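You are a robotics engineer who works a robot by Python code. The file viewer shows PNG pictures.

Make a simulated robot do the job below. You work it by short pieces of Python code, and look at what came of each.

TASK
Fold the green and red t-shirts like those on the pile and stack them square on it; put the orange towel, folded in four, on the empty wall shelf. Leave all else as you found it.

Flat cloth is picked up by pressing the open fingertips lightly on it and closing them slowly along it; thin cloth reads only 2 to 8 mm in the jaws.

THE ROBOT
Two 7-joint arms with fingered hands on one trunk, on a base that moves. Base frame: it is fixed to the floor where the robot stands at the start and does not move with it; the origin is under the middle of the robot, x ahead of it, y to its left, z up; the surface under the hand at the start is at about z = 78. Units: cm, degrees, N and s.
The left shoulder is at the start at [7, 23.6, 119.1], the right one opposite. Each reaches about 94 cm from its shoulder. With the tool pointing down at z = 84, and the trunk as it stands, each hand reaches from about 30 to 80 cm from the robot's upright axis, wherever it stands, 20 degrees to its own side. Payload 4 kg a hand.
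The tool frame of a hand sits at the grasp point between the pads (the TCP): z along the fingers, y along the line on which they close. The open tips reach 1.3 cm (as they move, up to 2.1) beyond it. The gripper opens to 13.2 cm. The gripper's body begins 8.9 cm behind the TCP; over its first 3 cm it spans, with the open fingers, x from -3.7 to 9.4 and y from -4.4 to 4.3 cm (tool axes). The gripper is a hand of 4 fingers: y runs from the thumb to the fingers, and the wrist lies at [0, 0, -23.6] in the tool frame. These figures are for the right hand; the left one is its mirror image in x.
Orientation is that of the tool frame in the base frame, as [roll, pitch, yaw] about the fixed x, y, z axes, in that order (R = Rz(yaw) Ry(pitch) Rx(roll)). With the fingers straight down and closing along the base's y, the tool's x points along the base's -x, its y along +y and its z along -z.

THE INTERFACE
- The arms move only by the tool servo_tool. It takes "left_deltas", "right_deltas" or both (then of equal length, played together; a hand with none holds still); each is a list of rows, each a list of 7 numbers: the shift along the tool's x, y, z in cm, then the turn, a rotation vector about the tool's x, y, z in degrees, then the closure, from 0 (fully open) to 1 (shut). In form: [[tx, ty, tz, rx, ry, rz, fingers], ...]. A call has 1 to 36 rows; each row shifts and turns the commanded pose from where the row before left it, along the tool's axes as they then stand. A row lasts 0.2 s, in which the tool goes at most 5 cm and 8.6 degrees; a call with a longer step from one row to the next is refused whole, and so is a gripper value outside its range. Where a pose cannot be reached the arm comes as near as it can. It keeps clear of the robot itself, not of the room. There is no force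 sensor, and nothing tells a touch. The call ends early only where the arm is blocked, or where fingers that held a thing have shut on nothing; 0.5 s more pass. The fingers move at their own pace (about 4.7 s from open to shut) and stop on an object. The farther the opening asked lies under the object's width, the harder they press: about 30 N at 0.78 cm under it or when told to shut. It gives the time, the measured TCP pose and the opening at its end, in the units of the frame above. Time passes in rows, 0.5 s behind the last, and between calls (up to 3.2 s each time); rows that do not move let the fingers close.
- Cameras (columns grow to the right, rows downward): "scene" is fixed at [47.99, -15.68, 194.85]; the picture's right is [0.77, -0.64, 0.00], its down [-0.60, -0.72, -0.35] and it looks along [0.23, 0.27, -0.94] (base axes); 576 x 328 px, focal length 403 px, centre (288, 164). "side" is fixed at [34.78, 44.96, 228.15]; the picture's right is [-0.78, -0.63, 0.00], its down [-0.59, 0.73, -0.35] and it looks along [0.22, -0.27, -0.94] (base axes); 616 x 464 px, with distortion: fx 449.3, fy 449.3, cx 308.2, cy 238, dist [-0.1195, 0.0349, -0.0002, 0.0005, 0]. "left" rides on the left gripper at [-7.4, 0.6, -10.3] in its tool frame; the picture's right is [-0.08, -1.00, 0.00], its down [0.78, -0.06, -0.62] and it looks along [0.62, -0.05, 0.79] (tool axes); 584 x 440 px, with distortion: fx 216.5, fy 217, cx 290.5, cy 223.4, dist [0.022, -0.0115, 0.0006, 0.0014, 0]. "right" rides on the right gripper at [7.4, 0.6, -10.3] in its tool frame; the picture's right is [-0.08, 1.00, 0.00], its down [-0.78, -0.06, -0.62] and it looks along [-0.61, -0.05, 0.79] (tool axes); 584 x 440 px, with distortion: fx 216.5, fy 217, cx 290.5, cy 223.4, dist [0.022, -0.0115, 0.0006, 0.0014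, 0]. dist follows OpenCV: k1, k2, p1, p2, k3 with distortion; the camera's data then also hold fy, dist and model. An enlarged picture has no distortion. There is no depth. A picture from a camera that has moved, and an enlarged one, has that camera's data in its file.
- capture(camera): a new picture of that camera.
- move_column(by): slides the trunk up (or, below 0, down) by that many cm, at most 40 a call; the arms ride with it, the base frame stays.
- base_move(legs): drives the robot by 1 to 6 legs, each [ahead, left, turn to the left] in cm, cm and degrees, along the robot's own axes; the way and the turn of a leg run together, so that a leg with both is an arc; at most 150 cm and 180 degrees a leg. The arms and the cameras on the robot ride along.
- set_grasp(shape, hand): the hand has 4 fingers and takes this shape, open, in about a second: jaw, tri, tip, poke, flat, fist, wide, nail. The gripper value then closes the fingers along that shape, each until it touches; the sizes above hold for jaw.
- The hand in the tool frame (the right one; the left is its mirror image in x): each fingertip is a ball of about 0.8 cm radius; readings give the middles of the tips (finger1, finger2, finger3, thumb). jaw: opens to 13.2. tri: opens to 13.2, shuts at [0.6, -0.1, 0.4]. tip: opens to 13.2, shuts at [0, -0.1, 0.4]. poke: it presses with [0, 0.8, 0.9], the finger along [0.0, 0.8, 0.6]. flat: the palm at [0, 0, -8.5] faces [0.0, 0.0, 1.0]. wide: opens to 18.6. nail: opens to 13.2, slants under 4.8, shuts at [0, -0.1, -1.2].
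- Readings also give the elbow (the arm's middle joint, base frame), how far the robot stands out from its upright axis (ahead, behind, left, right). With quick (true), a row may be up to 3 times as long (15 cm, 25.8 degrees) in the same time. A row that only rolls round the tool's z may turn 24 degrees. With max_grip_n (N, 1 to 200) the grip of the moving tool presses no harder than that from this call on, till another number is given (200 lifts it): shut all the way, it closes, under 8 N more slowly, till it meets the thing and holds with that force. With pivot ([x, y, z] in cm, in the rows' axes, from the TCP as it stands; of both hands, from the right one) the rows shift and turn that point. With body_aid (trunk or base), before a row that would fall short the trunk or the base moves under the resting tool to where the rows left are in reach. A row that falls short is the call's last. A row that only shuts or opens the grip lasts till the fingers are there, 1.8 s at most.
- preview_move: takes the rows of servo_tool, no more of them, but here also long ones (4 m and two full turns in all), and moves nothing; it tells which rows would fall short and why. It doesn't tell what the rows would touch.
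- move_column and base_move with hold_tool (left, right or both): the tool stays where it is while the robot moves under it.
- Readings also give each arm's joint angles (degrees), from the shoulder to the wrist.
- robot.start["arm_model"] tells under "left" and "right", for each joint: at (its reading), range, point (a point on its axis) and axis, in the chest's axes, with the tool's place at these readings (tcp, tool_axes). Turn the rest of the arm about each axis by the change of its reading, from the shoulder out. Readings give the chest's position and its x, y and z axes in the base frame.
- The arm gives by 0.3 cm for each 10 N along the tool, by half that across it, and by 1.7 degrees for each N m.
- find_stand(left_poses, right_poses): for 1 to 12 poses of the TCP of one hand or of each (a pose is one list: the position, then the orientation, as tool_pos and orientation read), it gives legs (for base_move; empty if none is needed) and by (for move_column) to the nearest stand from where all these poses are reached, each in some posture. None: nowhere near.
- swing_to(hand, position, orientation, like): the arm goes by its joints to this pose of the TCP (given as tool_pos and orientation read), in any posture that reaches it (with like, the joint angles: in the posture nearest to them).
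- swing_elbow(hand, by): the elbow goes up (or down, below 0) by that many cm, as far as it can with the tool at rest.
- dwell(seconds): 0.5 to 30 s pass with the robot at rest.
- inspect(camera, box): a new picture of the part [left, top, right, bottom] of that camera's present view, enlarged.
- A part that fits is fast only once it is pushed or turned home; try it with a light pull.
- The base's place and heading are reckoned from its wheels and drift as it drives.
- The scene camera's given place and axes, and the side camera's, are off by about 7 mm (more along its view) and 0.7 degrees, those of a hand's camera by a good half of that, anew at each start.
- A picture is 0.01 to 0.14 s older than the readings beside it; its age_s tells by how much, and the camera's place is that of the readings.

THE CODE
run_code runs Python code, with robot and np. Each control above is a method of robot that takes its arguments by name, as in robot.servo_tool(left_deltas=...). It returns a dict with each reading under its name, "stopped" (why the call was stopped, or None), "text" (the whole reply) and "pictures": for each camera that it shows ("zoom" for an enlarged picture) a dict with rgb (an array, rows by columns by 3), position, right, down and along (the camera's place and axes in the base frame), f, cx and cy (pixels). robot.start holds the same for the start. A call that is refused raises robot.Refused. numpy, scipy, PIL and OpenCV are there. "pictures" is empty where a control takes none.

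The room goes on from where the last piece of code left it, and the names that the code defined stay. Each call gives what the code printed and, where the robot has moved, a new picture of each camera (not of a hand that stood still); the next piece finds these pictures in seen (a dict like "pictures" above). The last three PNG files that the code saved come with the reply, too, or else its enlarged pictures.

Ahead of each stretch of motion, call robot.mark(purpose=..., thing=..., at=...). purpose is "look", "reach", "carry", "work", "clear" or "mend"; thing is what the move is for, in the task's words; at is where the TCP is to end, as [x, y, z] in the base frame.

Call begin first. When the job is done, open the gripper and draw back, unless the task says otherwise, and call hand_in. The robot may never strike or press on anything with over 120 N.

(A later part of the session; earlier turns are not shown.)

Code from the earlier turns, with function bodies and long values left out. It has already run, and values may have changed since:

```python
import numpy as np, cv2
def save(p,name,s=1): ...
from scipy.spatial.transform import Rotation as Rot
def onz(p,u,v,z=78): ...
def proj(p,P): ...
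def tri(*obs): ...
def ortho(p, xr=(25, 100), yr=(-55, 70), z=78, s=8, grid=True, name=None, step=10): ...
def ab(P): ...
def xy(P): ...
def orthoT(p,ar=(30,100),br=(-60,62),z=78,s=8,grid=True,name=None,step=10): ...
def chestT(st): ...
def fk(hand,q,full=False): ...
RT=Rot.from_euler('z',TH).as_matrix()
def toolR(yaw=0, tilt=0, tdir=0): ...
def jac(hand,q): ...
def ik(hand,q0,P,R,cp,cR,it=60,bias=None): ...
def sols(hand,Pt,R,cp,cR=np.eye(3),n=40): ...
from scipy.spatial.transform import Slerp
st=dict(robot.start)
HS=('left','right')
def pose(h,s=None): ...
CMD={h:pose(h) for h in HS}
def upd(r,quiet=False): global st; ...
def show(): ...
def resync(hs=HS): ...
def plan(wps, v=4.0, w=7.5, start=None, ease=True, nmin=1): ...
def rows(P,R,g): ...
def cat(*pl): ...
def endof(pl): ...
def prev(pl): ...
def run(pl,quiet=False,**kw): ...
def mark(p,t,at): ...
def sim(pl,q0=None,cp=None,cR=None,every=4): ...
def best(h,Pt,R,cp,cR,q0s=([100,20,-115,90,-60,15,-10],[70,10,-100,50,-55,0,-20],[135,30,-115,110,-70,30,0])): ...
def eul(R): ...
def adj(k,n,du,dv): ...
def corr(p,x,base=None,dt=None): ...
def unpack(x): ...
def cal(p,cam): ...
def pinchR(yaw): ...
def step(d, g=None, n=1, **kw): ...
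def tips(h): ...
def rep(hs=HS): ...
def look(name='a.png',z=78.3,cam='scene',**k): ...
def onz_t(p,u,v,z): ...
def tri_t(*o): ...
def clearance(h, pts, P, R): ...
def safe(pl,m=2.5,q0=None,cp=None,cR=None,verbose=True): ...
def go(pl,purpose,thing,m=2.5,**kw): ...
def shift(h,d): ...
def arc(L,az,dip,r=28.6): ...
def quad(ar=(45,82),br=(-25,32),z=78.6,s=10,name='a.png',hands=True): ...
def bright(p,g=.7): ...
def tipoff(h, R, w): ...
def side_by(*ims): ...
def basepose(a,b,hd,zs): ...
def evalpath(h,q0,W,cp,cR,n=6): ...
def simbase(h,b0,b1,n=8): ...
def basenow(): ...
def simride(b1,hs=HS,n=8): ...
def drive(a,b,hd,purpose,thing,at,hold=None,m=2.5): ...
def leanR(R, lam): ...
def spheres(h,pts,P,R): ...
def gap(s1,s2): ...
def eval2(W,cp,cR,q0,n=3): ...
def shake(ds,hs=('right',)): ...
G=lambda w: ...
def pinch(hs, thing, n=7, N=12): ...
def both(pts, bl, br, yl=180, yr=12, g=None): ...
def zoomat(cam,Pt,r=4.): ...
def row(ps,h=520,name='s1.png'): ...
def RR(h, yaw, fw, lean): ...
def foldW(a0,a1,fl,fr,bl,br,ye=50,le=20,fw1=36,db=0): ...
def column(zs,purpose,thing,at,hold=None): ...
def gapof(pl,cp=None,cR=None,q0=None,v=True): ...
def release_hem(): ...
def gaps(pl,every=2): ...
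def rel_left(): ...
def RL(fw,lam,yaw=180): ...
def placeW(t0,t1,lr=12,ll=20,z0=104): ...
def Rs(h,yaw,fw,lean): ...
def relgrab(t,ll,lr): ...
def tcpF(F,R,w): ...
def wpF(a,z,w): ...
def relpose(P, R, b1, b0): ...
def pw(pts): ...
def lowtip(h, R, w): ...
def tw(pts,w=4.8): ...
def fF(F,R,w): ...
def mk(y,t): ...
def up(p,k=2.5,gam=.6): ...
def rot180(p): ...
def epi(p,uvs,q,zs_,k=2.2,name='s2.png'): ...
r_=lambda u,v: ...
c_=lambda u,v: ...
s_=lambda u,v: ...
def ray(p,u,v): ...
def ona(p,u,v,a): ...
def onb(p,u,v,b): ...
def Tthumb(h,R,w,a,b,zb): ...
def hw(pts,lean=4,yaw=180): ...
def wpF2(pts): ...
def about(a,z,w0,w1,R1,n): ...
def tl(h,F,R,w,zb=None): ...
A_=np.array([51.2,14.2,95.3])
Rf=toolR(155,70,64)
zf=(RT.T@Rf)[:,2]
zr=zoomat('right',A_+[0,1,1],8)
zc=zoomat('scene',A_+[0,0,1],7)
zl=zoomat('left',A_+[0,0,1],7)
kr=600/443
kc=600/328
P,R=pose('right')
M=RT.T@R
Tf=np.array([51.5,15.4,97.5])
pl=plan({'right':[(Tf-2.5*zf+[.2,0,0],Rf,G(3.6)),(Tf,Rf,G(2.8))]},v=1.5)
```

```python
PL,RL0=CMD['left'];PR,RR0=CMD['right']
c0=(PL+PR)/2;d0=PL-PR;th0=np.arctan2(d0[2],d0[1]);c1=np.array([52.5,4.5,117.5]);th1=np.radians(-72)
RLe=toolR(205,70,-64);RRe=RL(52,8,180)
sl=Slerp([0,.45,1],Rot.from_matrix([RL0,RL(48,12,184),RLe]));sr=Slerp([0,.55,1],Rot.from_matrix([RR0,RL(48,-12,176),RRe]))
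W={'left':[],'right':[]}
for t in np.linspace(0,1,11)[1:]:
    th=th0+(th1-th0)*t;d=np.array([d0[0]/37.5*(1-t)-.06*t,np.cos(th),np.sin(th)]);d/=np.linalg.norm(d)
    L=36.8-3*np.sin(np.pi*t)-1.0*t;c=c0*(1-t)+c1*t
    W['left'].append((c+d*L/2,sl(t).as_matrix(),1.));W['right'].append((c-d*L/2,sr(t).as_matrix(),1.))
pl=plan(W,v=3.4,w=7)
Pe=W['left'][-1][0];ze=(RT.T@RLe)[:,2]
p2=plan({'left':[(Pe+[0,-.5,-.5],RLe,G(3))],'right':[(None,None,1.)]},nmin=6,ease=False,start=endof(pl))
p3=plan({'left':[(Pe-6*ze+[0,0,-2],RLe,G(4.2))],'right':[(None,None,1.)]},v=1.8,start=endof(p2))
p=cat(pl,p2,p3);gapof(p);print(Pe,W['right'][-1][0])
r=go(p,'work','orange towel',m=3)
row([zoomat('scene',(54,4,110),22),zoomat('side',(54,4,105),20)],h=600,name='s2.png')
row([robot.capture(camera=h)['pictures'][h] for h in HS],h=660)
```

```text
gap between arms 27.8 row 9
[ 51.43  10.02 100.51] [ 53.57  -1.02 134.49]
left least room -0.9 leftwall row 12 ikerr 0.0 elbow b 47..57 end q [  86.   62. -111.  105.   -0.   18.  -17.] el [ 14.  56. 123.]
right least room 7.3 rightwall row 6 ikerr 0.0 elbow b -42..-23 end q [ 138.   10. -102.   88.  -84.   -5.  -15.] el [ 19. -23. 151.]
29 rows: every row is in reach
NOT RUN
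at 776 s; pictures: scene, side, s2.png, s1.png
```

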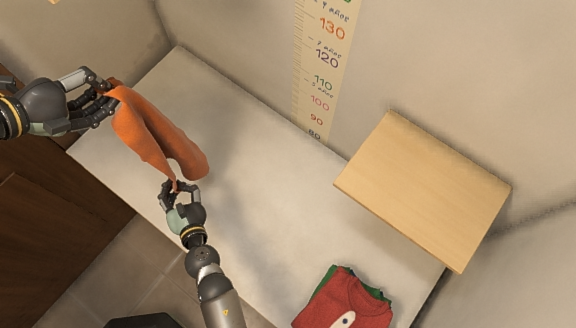

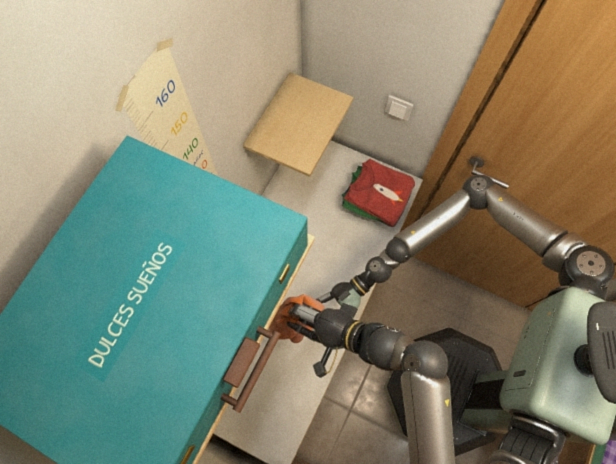

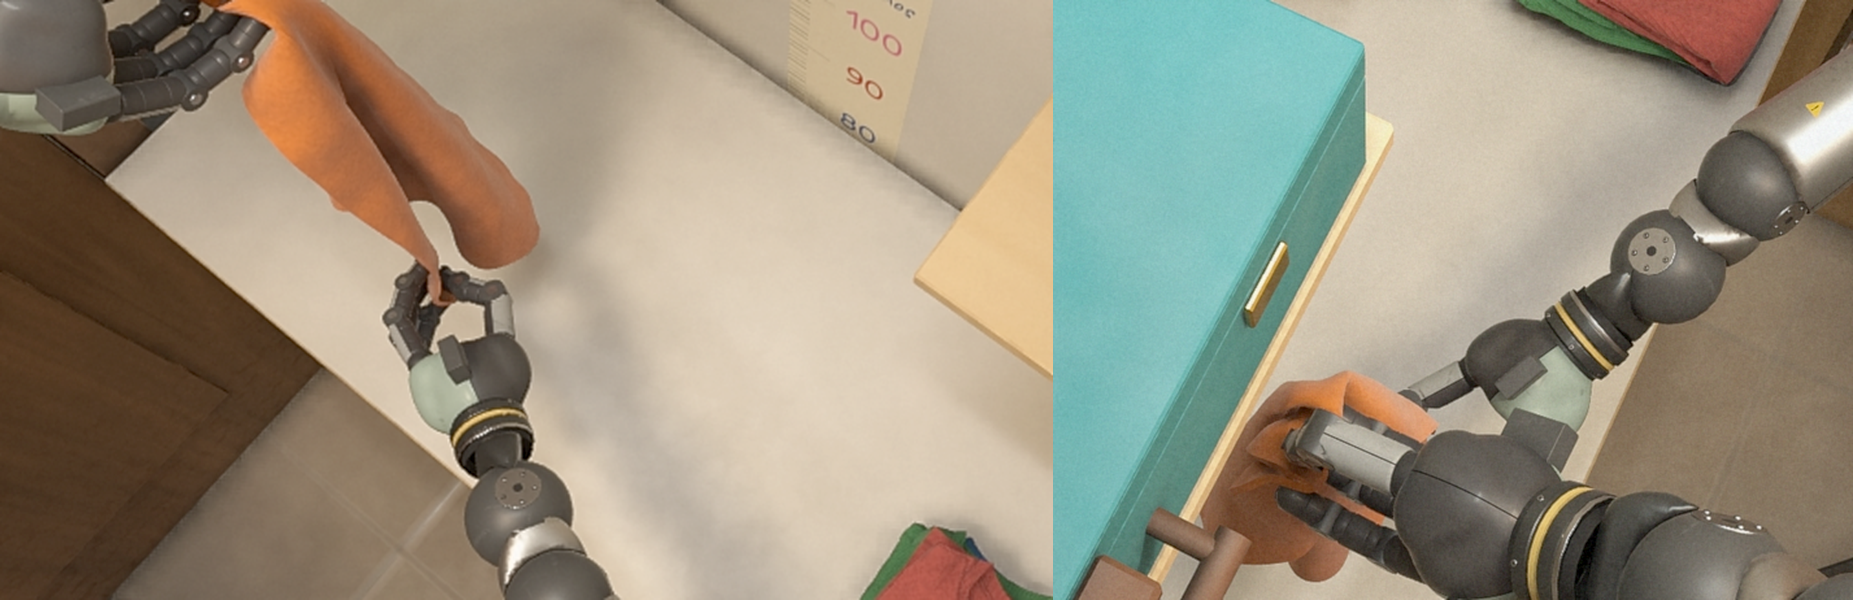

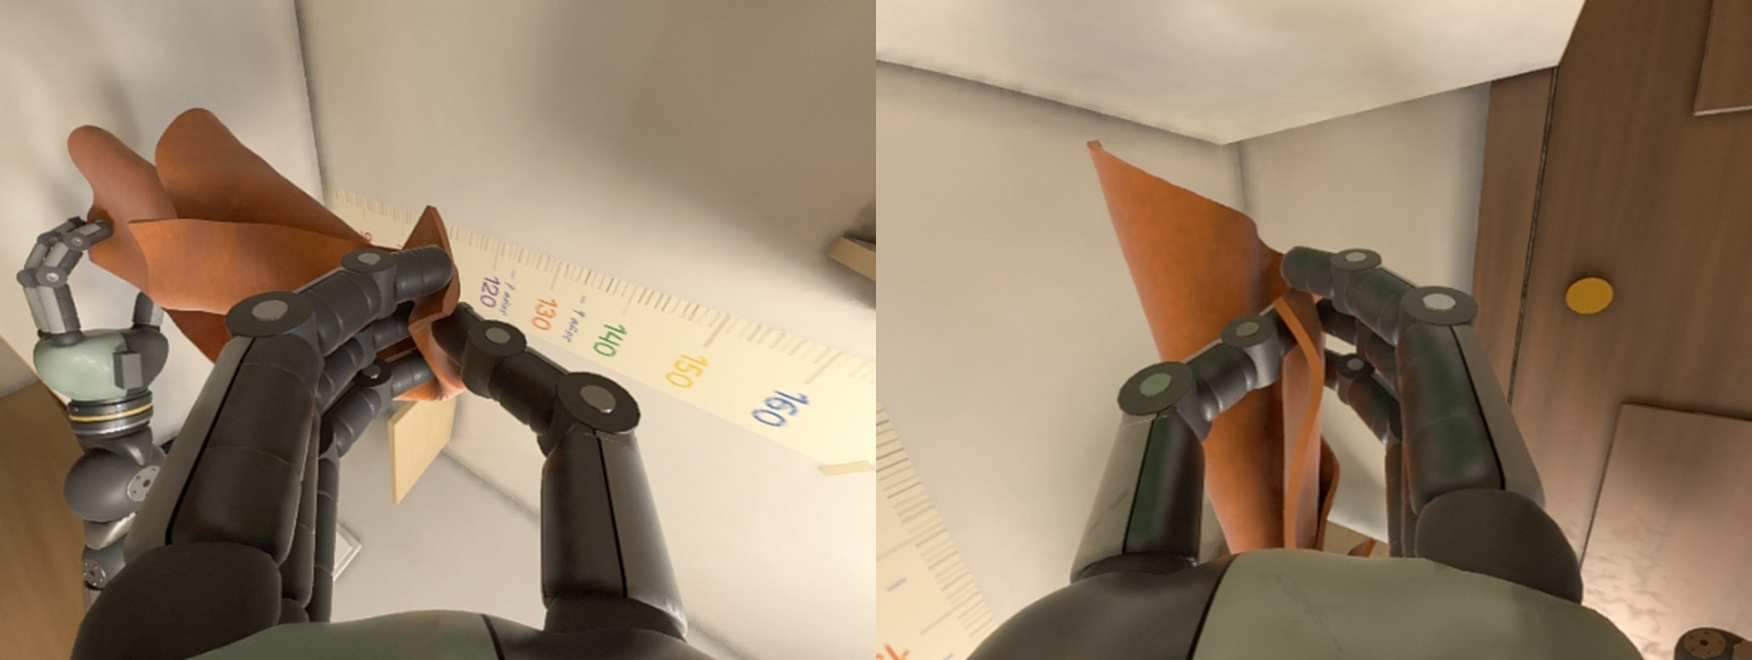

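```python
def swap(cb,RLe,RRe,dip=6,RLm=RL(48,4,184)):
    c1=np.array([52.5,cb,117.5])
    sl=Slerp([0,.45,1],Rot.from_matrix([RL0,RLm,RLe]));sr=Slerp([0,.55,1],Rot.from_matrix([RR0,RL(48,-12,176),RRe]))
    W={'left':[],'right':[]}
    for t in np.linspace(0,1,11)[1:]:
        th=th0+(th1-th0)*t;d=np.array([d0[0]/37.5*(1-t)-.06*t,np.cos(th),np.sin(th)]);d/=np.linalg.norm(d)
        L=36.8-dip*np.sin(np.pi*t)-1.0*t;u=1-(1-t)**1.6;c=c0*(1-u)+c1*u
        W['left'].append((c+d*L/2,sl(t).as_matrix(),1.));W['right'].append((c-d*L/2,sr(t).as_matrix(),1.))
    pl=plan(W,v=3.4,w=7)
    Pe=W['left'][-1][0];ze=(RT.T@RLe)[:,2]
    p2=plan({'left':[(Pe+[0,-.5,-.5],RLe,G(3))],'right':[(None,None,1.)]},nmin=6,ease=False,start=endof(pl))
    p3=plan({'left':[(Pe-6*ze+[0,0,-2],RLe,G(4.2))],'right':[(None,None,1.)]},v=1.8,start=endof(p2))
    return cat(pl,p2,p3)
for cb,RLe in ((-3,toolR(220,68,-48)),(0,toolR(228,68,-40)),(-3,toolR(232,68,-36))):
    p=swap(cb,RLe,RL(52,4,180));print(cb);gapof(p);safe(p);prev(p)
```

```text
-3
gap between arms 24.5 row 11
left least room 3.5 leftwall row 31 ikerr 0.0 elbow b 47..53 end q [  83.   54. -109.  119.    2.  -19.  -11.] el [ 18.  53. 122.]
right least room 4.1 rightwall row 9 ikerr 0.0 elbow b -45..-32 end q [135.  25. -97.  97. -84.  -9. -20.] el [ 19. -32. 149.]
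31 rows: every row is in reach
0
gap between arms 24.5 row 11
left least room 2.6 leftwall row 31 ikerr 0.0 elbow b 47..54 end q [  84.   56. -112.  123.    6.  -29.  -11.] el [ 17.  54. 122.]
right least room 5.1 rightwall row 8 ikerr 0.0 elbow b -44..-30 end q [135.  21. -97.  94. -84.  -8. -18.] el [ 19. -30. 149.]
31 rows: every row is in reach
-3
gap between arms 24.4 row 11
left least room 5.4 leftwall row 31 ikerr 0.0 elbow b 47..51 end q [  83.   49. -112.  124.    8.  -40.   -9.] el [ 20.  51. 122.]
right least room 4.1 rightwall row 8 ikerr 0.0 elbow b -45..-32 end q [135.  25. -97.  97. -84.  -9. -20.] el [ 19. -32. 149.]
31 rows: every row is in reach
at 776 s; pictures: scene, side
```

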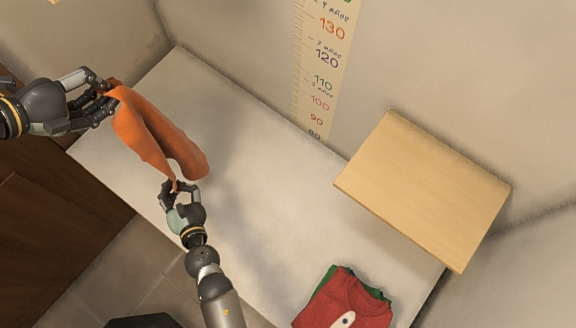

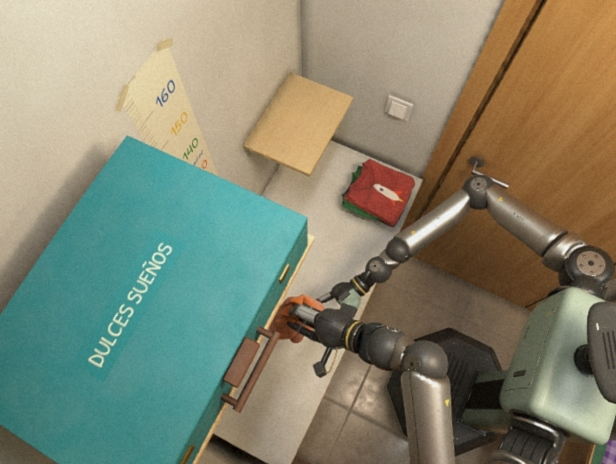

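```python
def swap(cb,RLe,RRe,dip=6,RLm=RL(48,4,184),RRm=RL(50,0,176),tm=.42):
    c1=np.array([53.5,cb,117.5])
    sl=Slerp([0,.45,1],Rot.from_matrix([RL0,RLm,RLe]));sr=Slerp([0,tm,1],Rot.from_matrix([RR0,RRm,RRe]))
    W={'left':[],'right':[]}
    for t in np.linspace(0,1,11)[1:]:
        th=th0+(th1-th0)*t;d=np.array([d0[0]/37.5*(1-t)-.06*t,np.cos(th),np.sin(th)]);d/=np.linalg.norm(d)
        L=36.8-dip*np.sin(np.pi*t)-1.0*t;u=1-(1-t)**1.3;c=c0*(1-u)+c1*u
        W['left'].append((c+d*L/2,sl(t).as_matrix(),1.));W['right'].append((c-d*L/2,sr(t).as_matrix(),1.))
    pl=plan(W,v=3.4,w=7.5)
    Pe=W['left'][-1][0];ze=(RT.T@RLe)[:,2]
    p2=plan({'left':[(Pe+[0,-.5,-.5],RLe,G(3))],'right':[(None,None,1.)]},nmin=6,ease=False,start=endof(pl))
    p3=plan({'left':[(Pe-6*ze+[0,0,-2],RLe,G(4.2))],'right':[(None,None,1.)]},v=1.8,start=endof(p2))
    return cat(pl,p2,p3)
RLe=toolR(230,68,-37);p=swap(-4,RLe,RL(52,4,180));gapof(p)
r=go(p,'work','orange towel',m=4.5)
row([zoomat('scene',(54,-5,110),22),zoomat('side',(54,-5,105),20)],h=600,name='s2.png')
row([robot.capture(camera=h)['pictures'][h] for h in HS],h=660)
```

```text
gap between arms 22.4 row 11
left least room 5.7 leftwall row 16 ikerr 0.0 elbow b 46..51 end q [  84.   47. -112.  122.    6.  -38.   -8.] el [ 21.  50. 122.]
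right least room 9.5 rightwall row 5 ikerr 0.0 elbow b -40..-33 end q [133.  26. -96.  95. -84. -10. -23.] el [ 19. -33. 148.]
32 rows: every row is in reach
left P [ 48.1    4.88 100.79] cmd [ 47.99   4.87 100.75] z [ 0.74 -0.56 -0.37] y [-0.62 -0.79 -0.05] w 4.03 q [  83.   47. -111.  122.    6.  -39.   -8.] el [ 20.  51. 122.]
right P [ 54.74  -9.49 134.45] cmd [ 54.57  -9.52 134.49] z [ 0.79 -0.06 -0.61] y [-0.62 -0.02 -0.79] w 0.02 q [ 144.   25. -112.   98.  -72.   -2.  -19.] el [ 15. -32. 152.]
t 783.2 chest [-11.96, 1.06, 125.84] base [-12.14, 1.2, 12.3] out [68.0, 29.0, 55.0, 43.0]
at 785 s; pictures: scene, right, left, side, s2.png, s1.png
```

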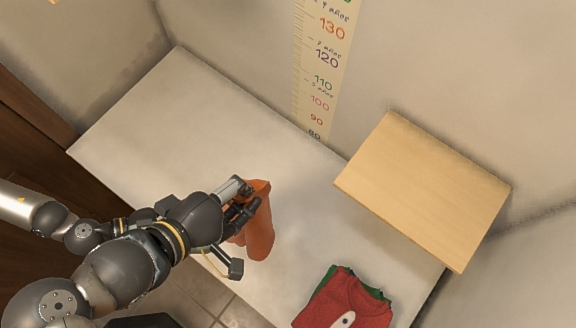

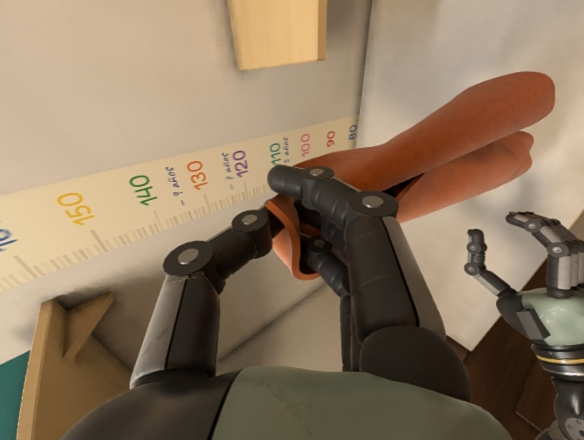

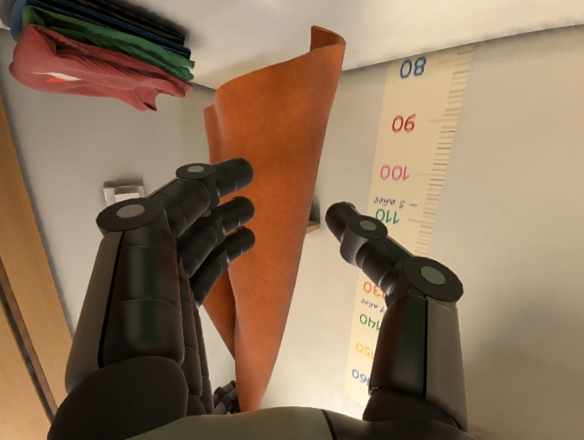

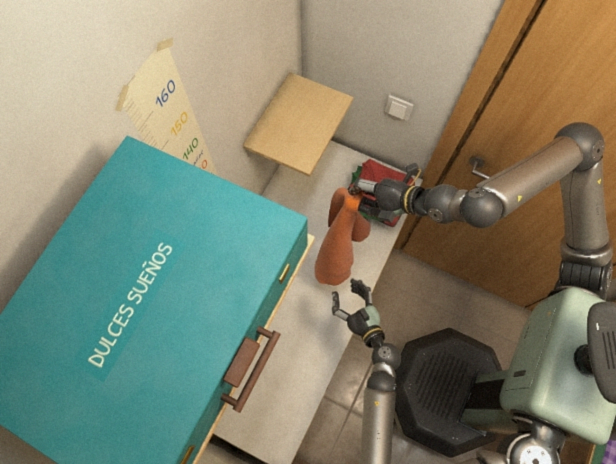

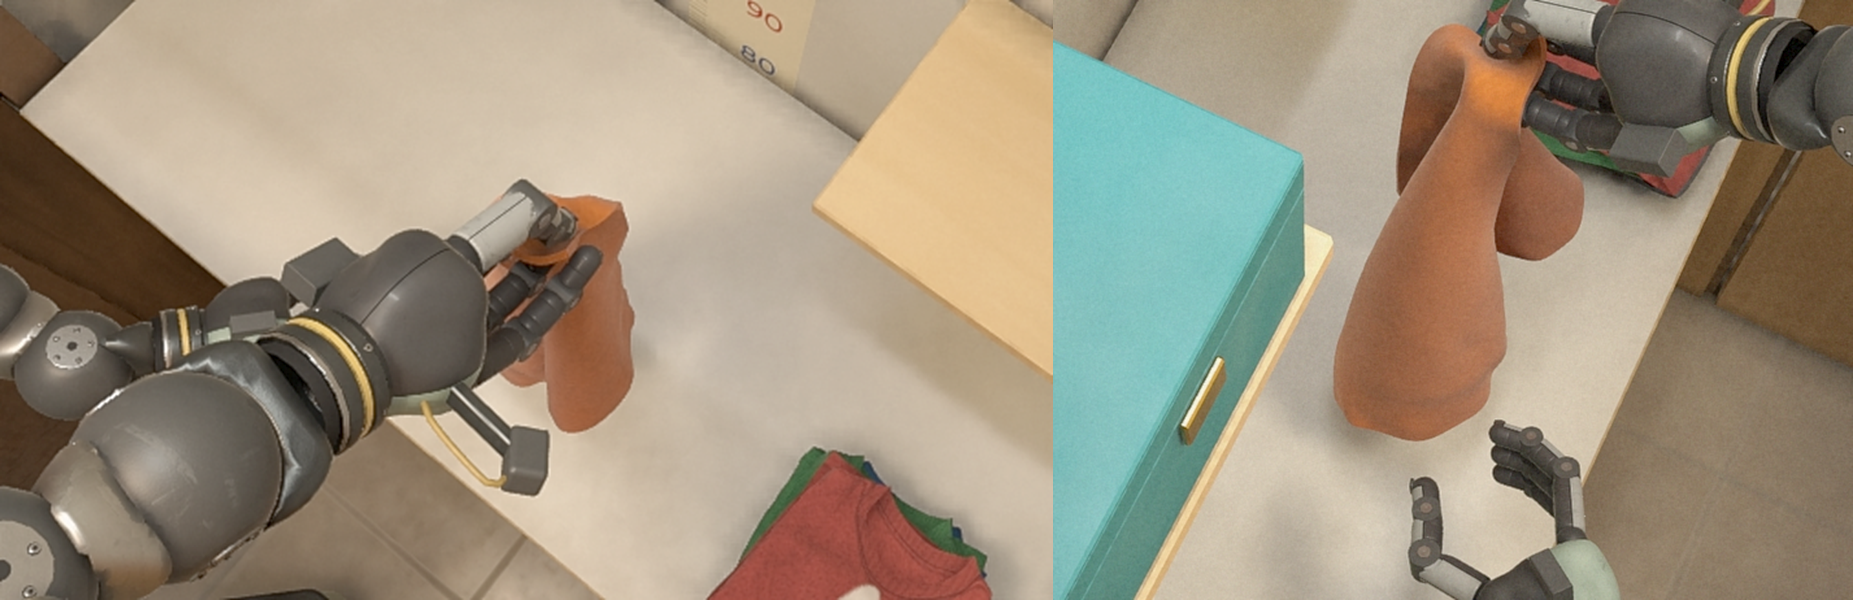

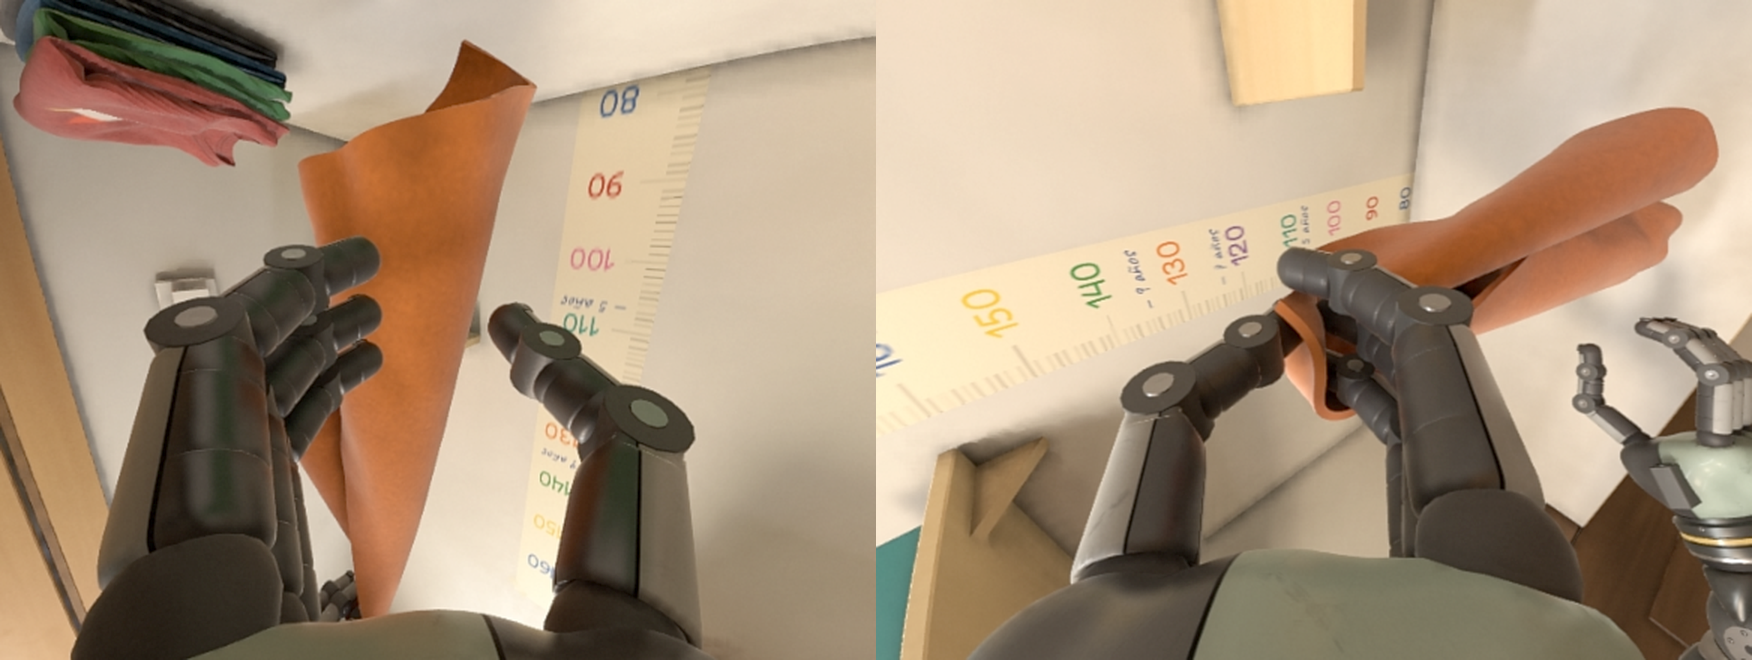

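```python
zg=zoomat('right',pose('right')[0],5);zg2=zoomat('scene',pose('right')[0]+[1,0,-1],5)
row([zg,zg2],h=600,name='s1.png')
zl=zoomat('left',(55,-6,96),16);zr=zoomat('right',(55,-8,100),14);zsd=zoomat('side',(55,-6,104),14);zc=zoomat('scene',(55,-9,100),10)
row([zl,zr],h=700,name='s2.png');row([zc,zsd],h=600,name='s3.png');show()
```

```text
left P [ 48.1    4.88 100.79] cmd [ 47.99   4.87 100.75] z [ 0.74 -0.56 -0.37] y [-0.62 -0.79 -0.05] w 4.03 q [  83.   47. -111.  122.    6.  -39.   -8.] el [ 20.  51. 122.]
right P [ 54.74  -9.49 134.45] cmd [ 54.57  -9.52 134.49] z [ 0.79 -0.06 -0.61] y [-0.62 -0.02 -0.79] w 0.02 q [ 144.   25. -112.   98.  -72.   -2.  -19.] el [ 15. -32. 152.]
t 783.2 chest [-11.96, 1.06, 125.84] base [-12.14, 1.2, 12.3] out [68.0, 29.0, 55.0, 43.0]
at 790 s; pictures: s1.png, s2.png, s3.png
```

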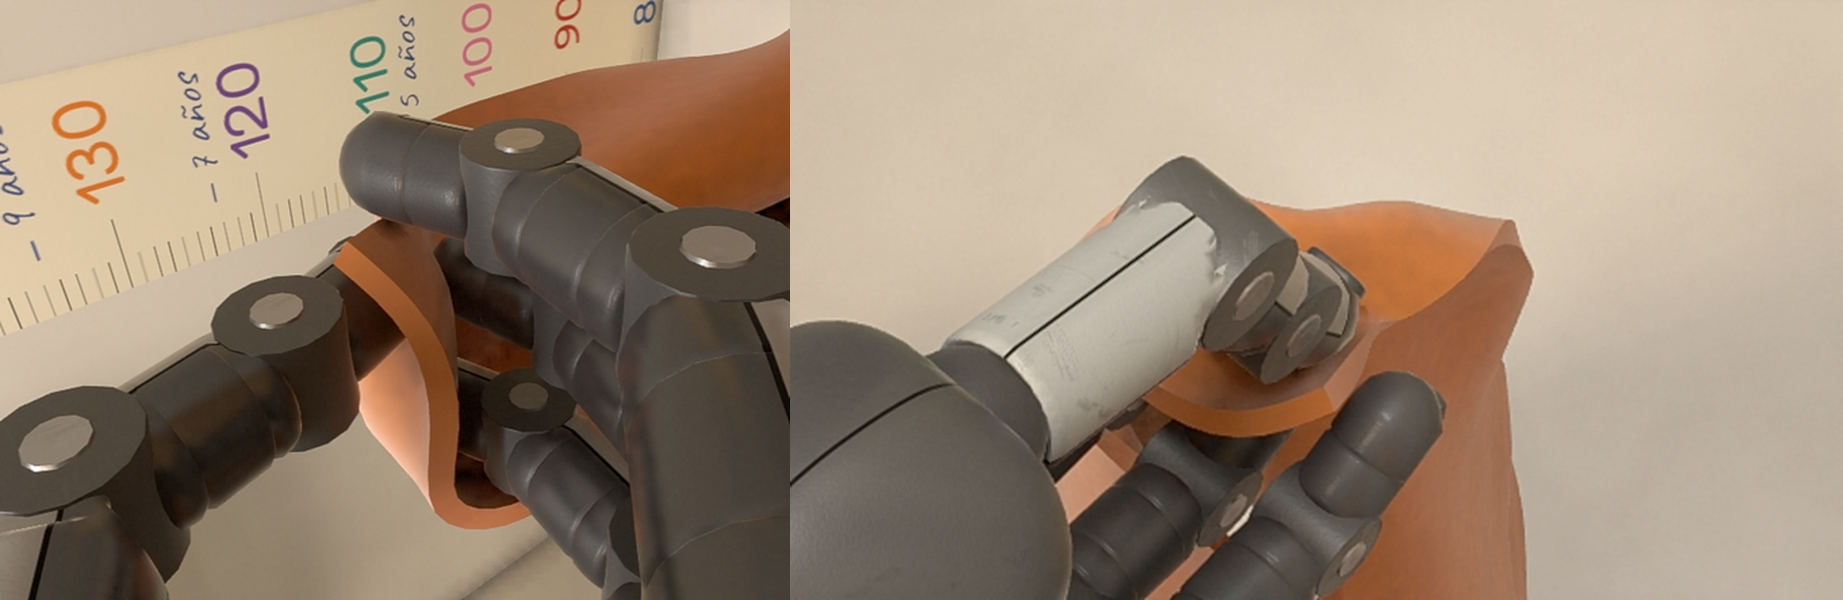

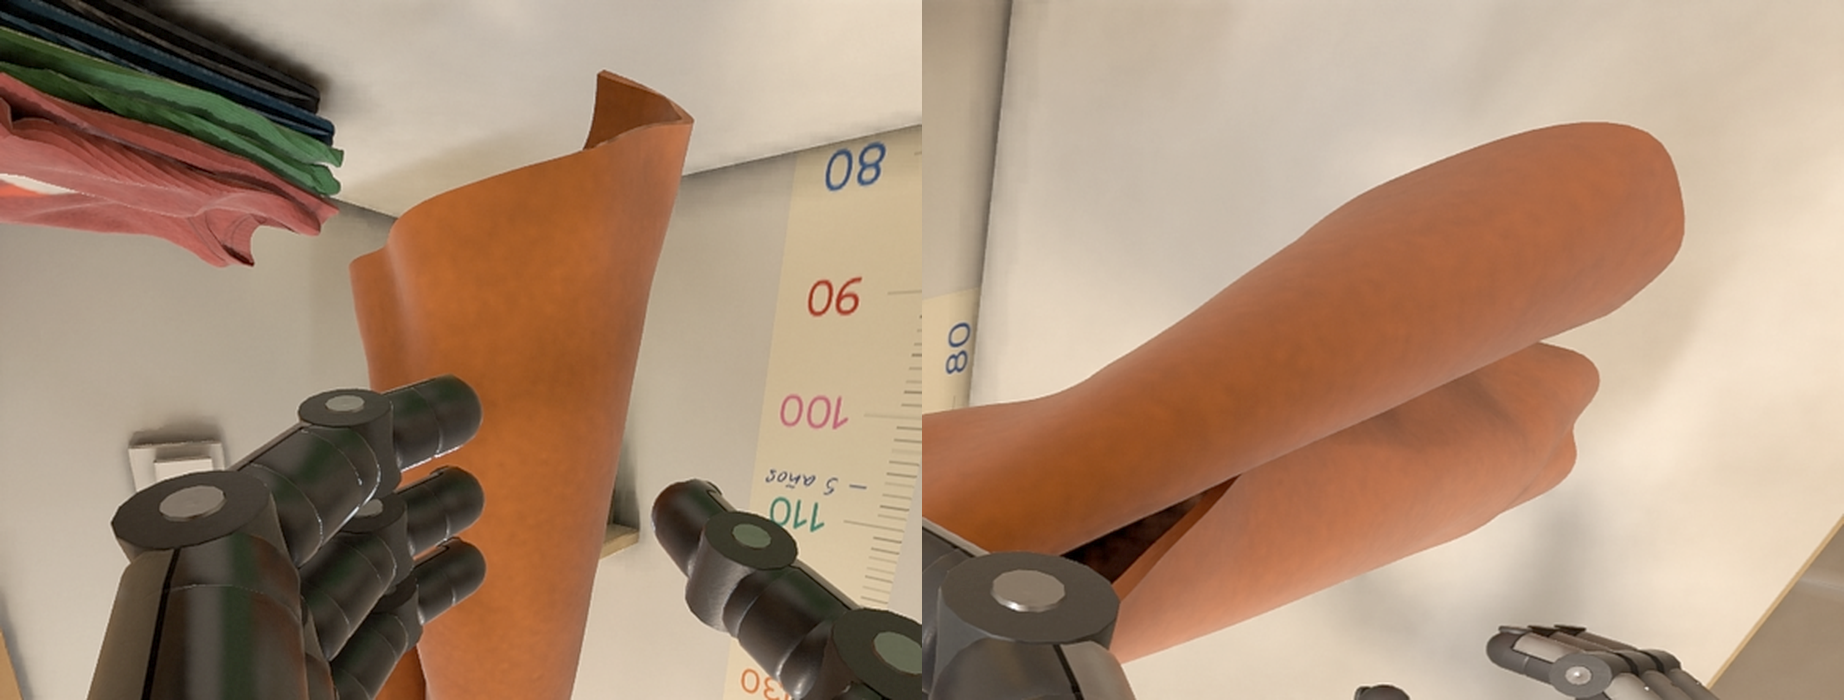

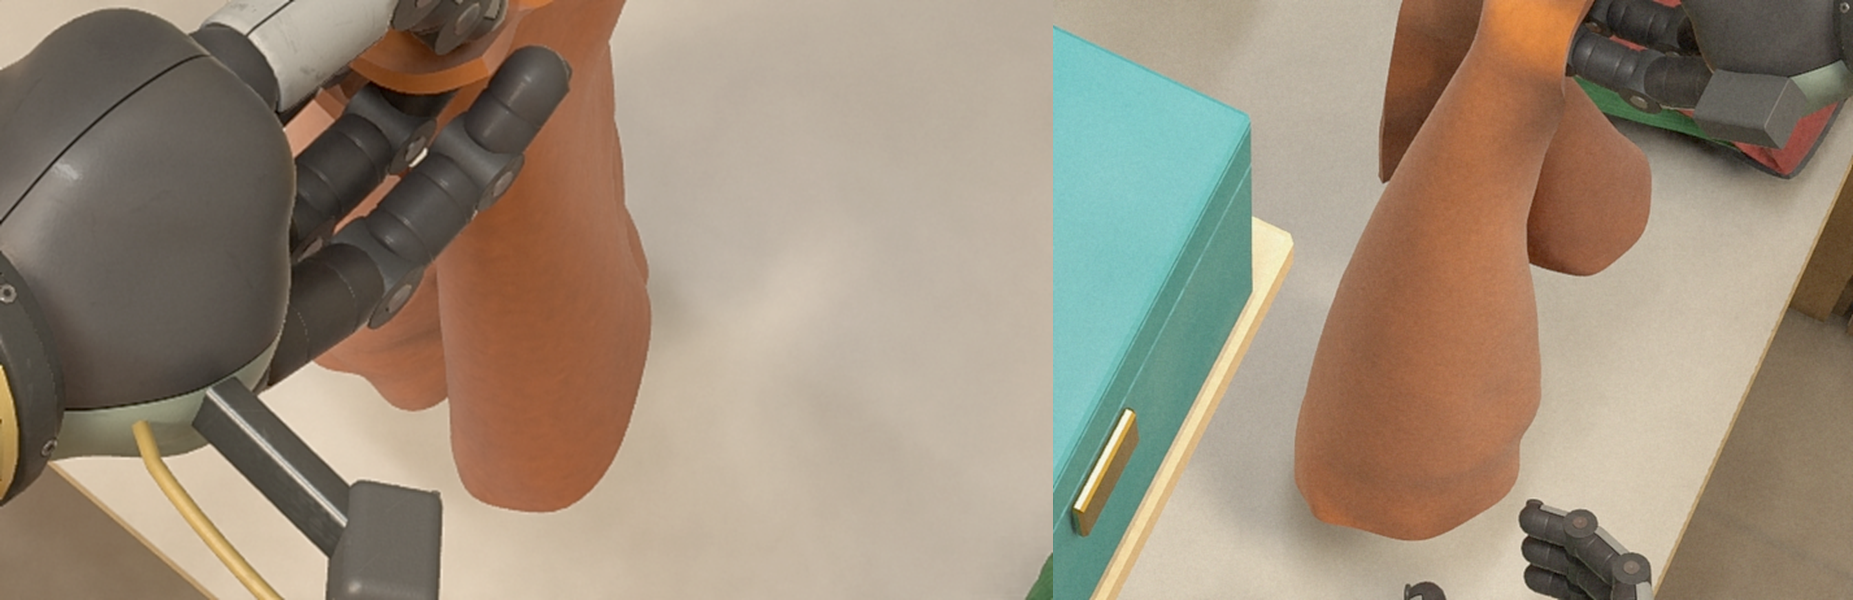

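```python
print([(j['range']) for j in robot.start['arm_model']['right']['joints']] if 'joints' in robot.start['arm_model']['right'] else robot.start['arm_model']['right'])
Pn=CMD['right'][0]
for y,t,d in ((240,62,0),(255,65,0),(270,70,0),(250,70,15),(235,70,-15)):
    R=toolR(y,t,d);M=RT.T@R;pl=plan({'right':[(Pn+[0,1,1],R,1.)]},v=2,w=7)
    print(y,t,d,'long',(M@[-.94,0,-.34]).round(2),'short',(M@[-.34,0,.94]).round(2),'y',M[:,1].round(2));safe(pl);prev(pl)
```

```text
{'at': [118.85, 3.35, -114.17, 87.89, -68.93, 29.39, 84.3], 'range': [[-66.0, 170.0], [-23.0, 147.0], [-147.0, 147.0], [2.0, 144.0], [-84.0, 84.0], [-115.0, 115.0], [-172.0, 172.0]], 'point': [[6.66, -16.45, 0.02], [6.66, -23.77, 0.0], [15.75, -24.39, 5.05], [37.75, -22.97, 15.78], [48.22, 2.19, 8.58], [52.09, 1.77, 1.77], [52.13, 1.77, -3.73]], 'axis': [[0.0, -1.0, -0.0019], [0.485, 0.0016, -0.8745], [0.873, -0.0594, 0.4841], [-0.4216, 0.4072, 0.8102], [0.8634, -0.0928, 0.4959], [0.1071, 0.9943, -0.0003], [0.0059, -0.001, -1.0]], 'slides': [False, False, False, False, False, False, False], 'tcp': [52.23, 1.75, -21.87], 'tool_axes': [[-1.0, 0.0078, -0.0059], [0.0078, 1.0, -0.0009], [0.0059, -0.001, -1.0]]}
240 62 0 long [-0.68  0.47 -0.56] short [ 0.69  0.17 -0.7 ] y [-0.23 -0.87 -0.44]
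right least room 16.5 rightwall row 10 ikerr 0.0 elbow b -33..-32 end q [ 150.   26. -119.  107.  -62.  -10.  -71.] el [ 13. -33. 153.]
10 rows: every row is in reach
255 65 0 long [-0.69  0.24 -0.68] short [ 0.71  0.09 -0.69] y [-0.11 -0.97 -0.23]
right least room 16.6 rightwall row 12 ikerr 0.0 elbow b -33..-31 end q [ 151.   25. -122.  109.  -59.  -14.  -84.] el [ 12. -33. 154.]
12 rows: every row is in reach
270 70 0 long [-0.64  0.   -0.77] short [ 0.77  0.   -0.64] y [-0. -1. -0.]
right least room 17.0 rightwall row 14 ikerr 0.0 elbow b -32..-31 end q [ 153.   24. -125.  113.  -57.  -20.  -95.] el [ 12. -32. 154.]
14 rows: every row is in reach
250 70 15 long [-0.7   0.37 -0.61] short [ 0.71  0.39 -0.58] y [ 0.02 -0.84 -0.54]
right least room 8.6 rightwall row 11 ikerr 0.0 elbow b -41..-32 end q [ 147.   40. -120.  115.  -45.  -19.  -85.] el [ 12. -41. 149.]
11 rows: every row is in reach
235 70 -15 long [-0.52  0.47 -0.71] short [ 0.78 -0.09 -0.62] y [-0.36 -0.88 -0.32]
right least room 18.0 rightwall row 1 ikerr 0.0 elbow b -31..-25 end q [ 151.   11. -123.  105.  -73.  -16.  -59.] el [ 14. -25. 155.]
11 rows: every row is in reach
at 791 s; pictures: scene, side
```

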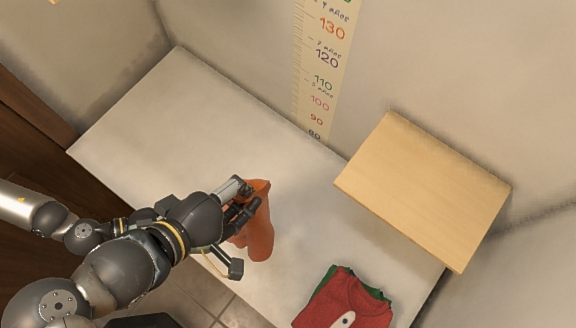

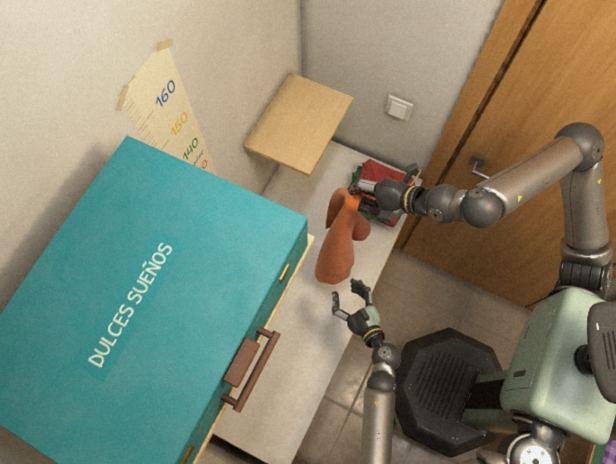

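```python
Rr=toolR(284,70,-4);print((RT.T@Rr).round(2))
pl=plan({'right':[(Pn+[0,0,0],Rr,1.)]},v=2,w=7)
r=go(pl,'work','orange towel',m=4)
row([zoomat('scene',(54,-8,108),18),zoomat('side',(54,-8,108),18)],h=600,name='s2.png')
row([robot.capture(camera=h)['pictures'][h] for h in HS],h=660)
```

```text
[[ 0.35  0.04  0.94]
 [ 0.29 -0.96 -0.07]
 [ 0.89  0.29 -0.34]]
right least room 17.8 rightwall row 1 ikerr 0.0 elbow b -32..-29 end q [ 154.   21. -128.  113.  -58.  -20. -107.] el [ 12. -30. 155.]
16 rows: every row is in reach
left P [ 48.09   4.86 100.8 ] cmd [ 47.99   4.87 100.75] z [ 0.74 -0.56 -0.37] y [-0.62 -0.79 -0.05] w 4.05 q [  83.   47. -111.  122.    6.  -39.   -8.] el [ 21.  51. 122.]
right P [ 54.69  -9.53 134.47] cmd [ 54.57  -9.52 134.49] z [ 0.94 -0.07 -0.34] y [ 0.04 -0.96  0.29] w 0.02 q [ 149.   25. -121.  113.  -64.  -23. -110.] el [ 13. -32. 153.]
t 795.1 chest [-11.99, 1.07, 125.93] base [-12.14, 1.2, 12.3] out [69.0, 29.0, 55.0, 43.0]
at 797 s; pictures: scene, right, side, s2.png, s1.png
```

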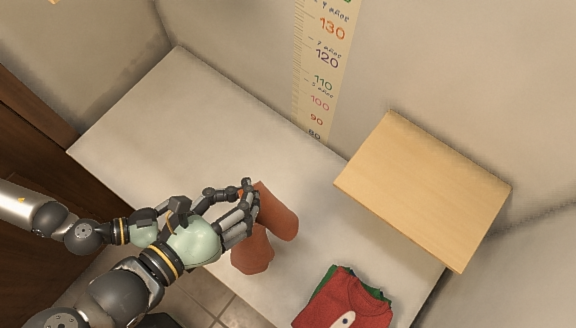

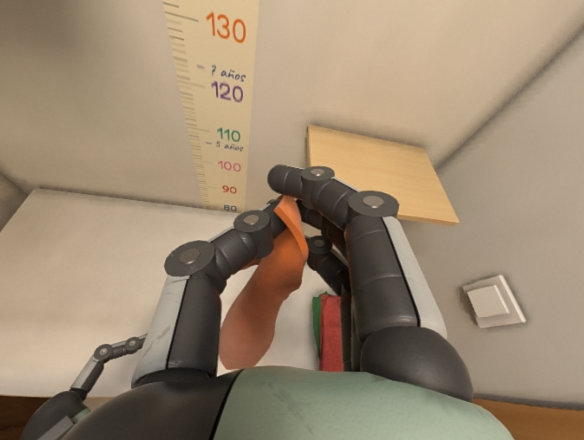

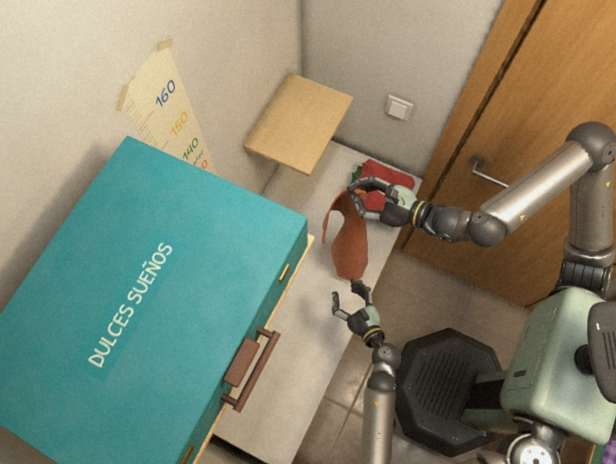

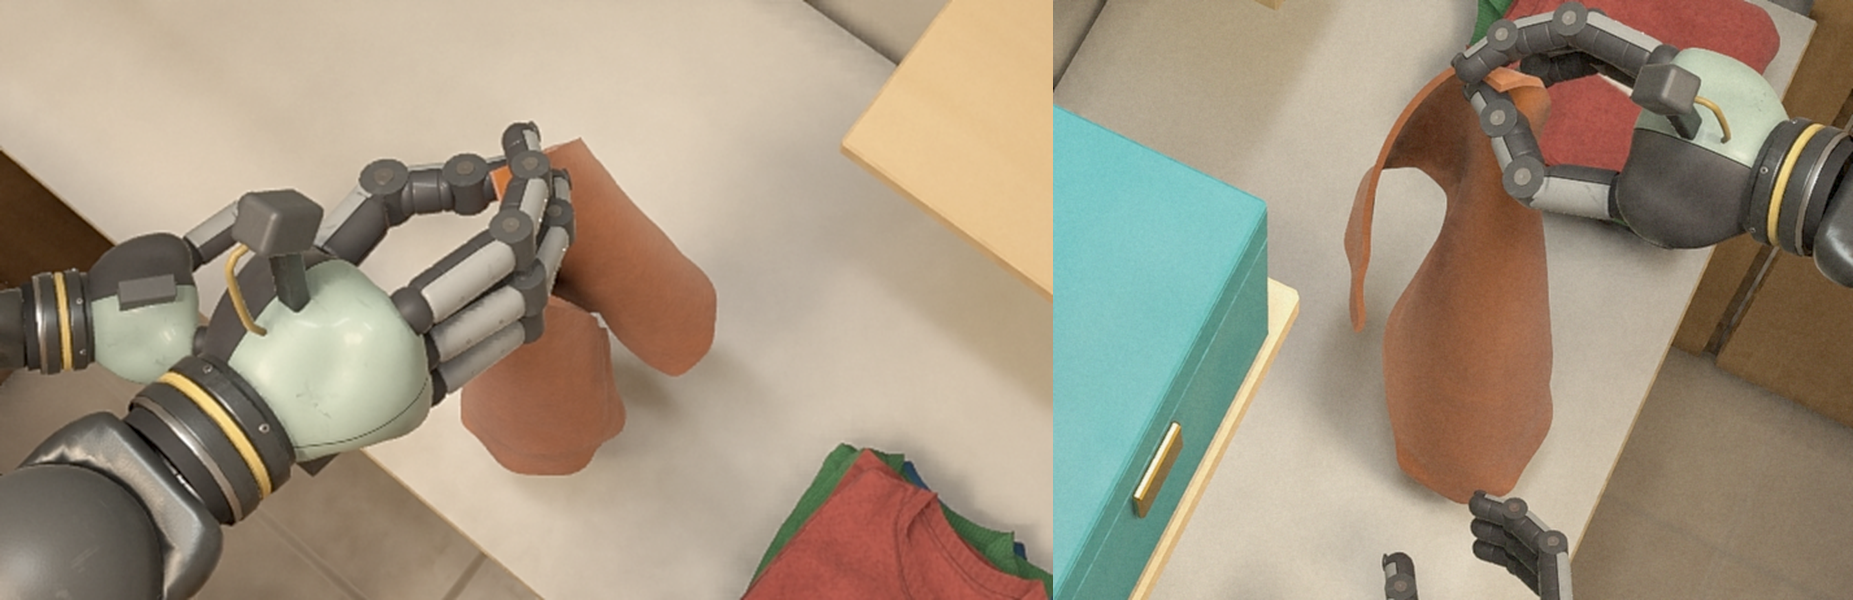

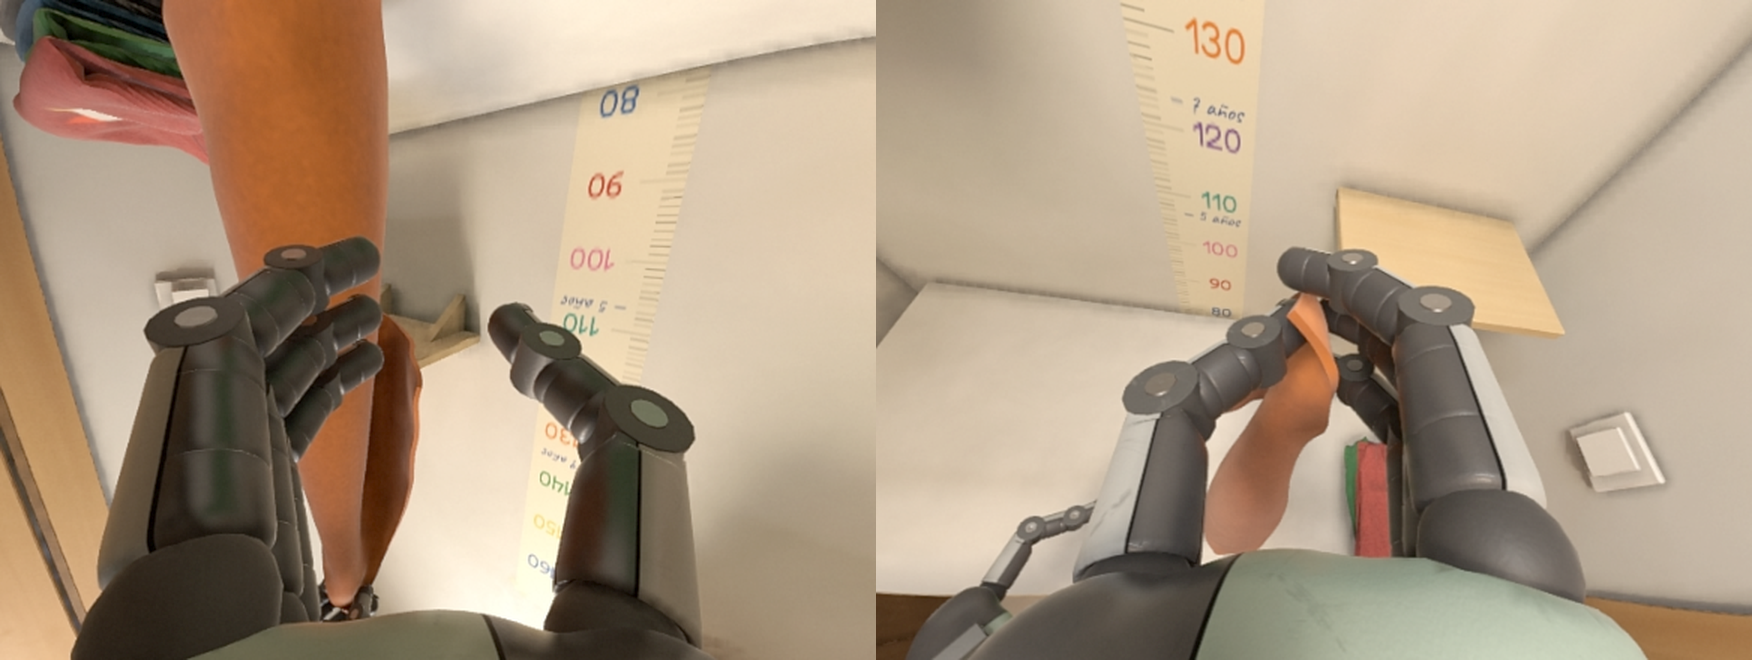

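```python
zsd=zoomat('side',(59,-5,112),9);zl=zoomat('left',(60,-6,112),11);zc=zoomat('scene',(59,-7,110),9)
row([zl,zsd],h=700,name='s1.png');row([zc],h=600,name='s2.png')
```

```text
at 801 s; pictures: s1.png, s2.png
```

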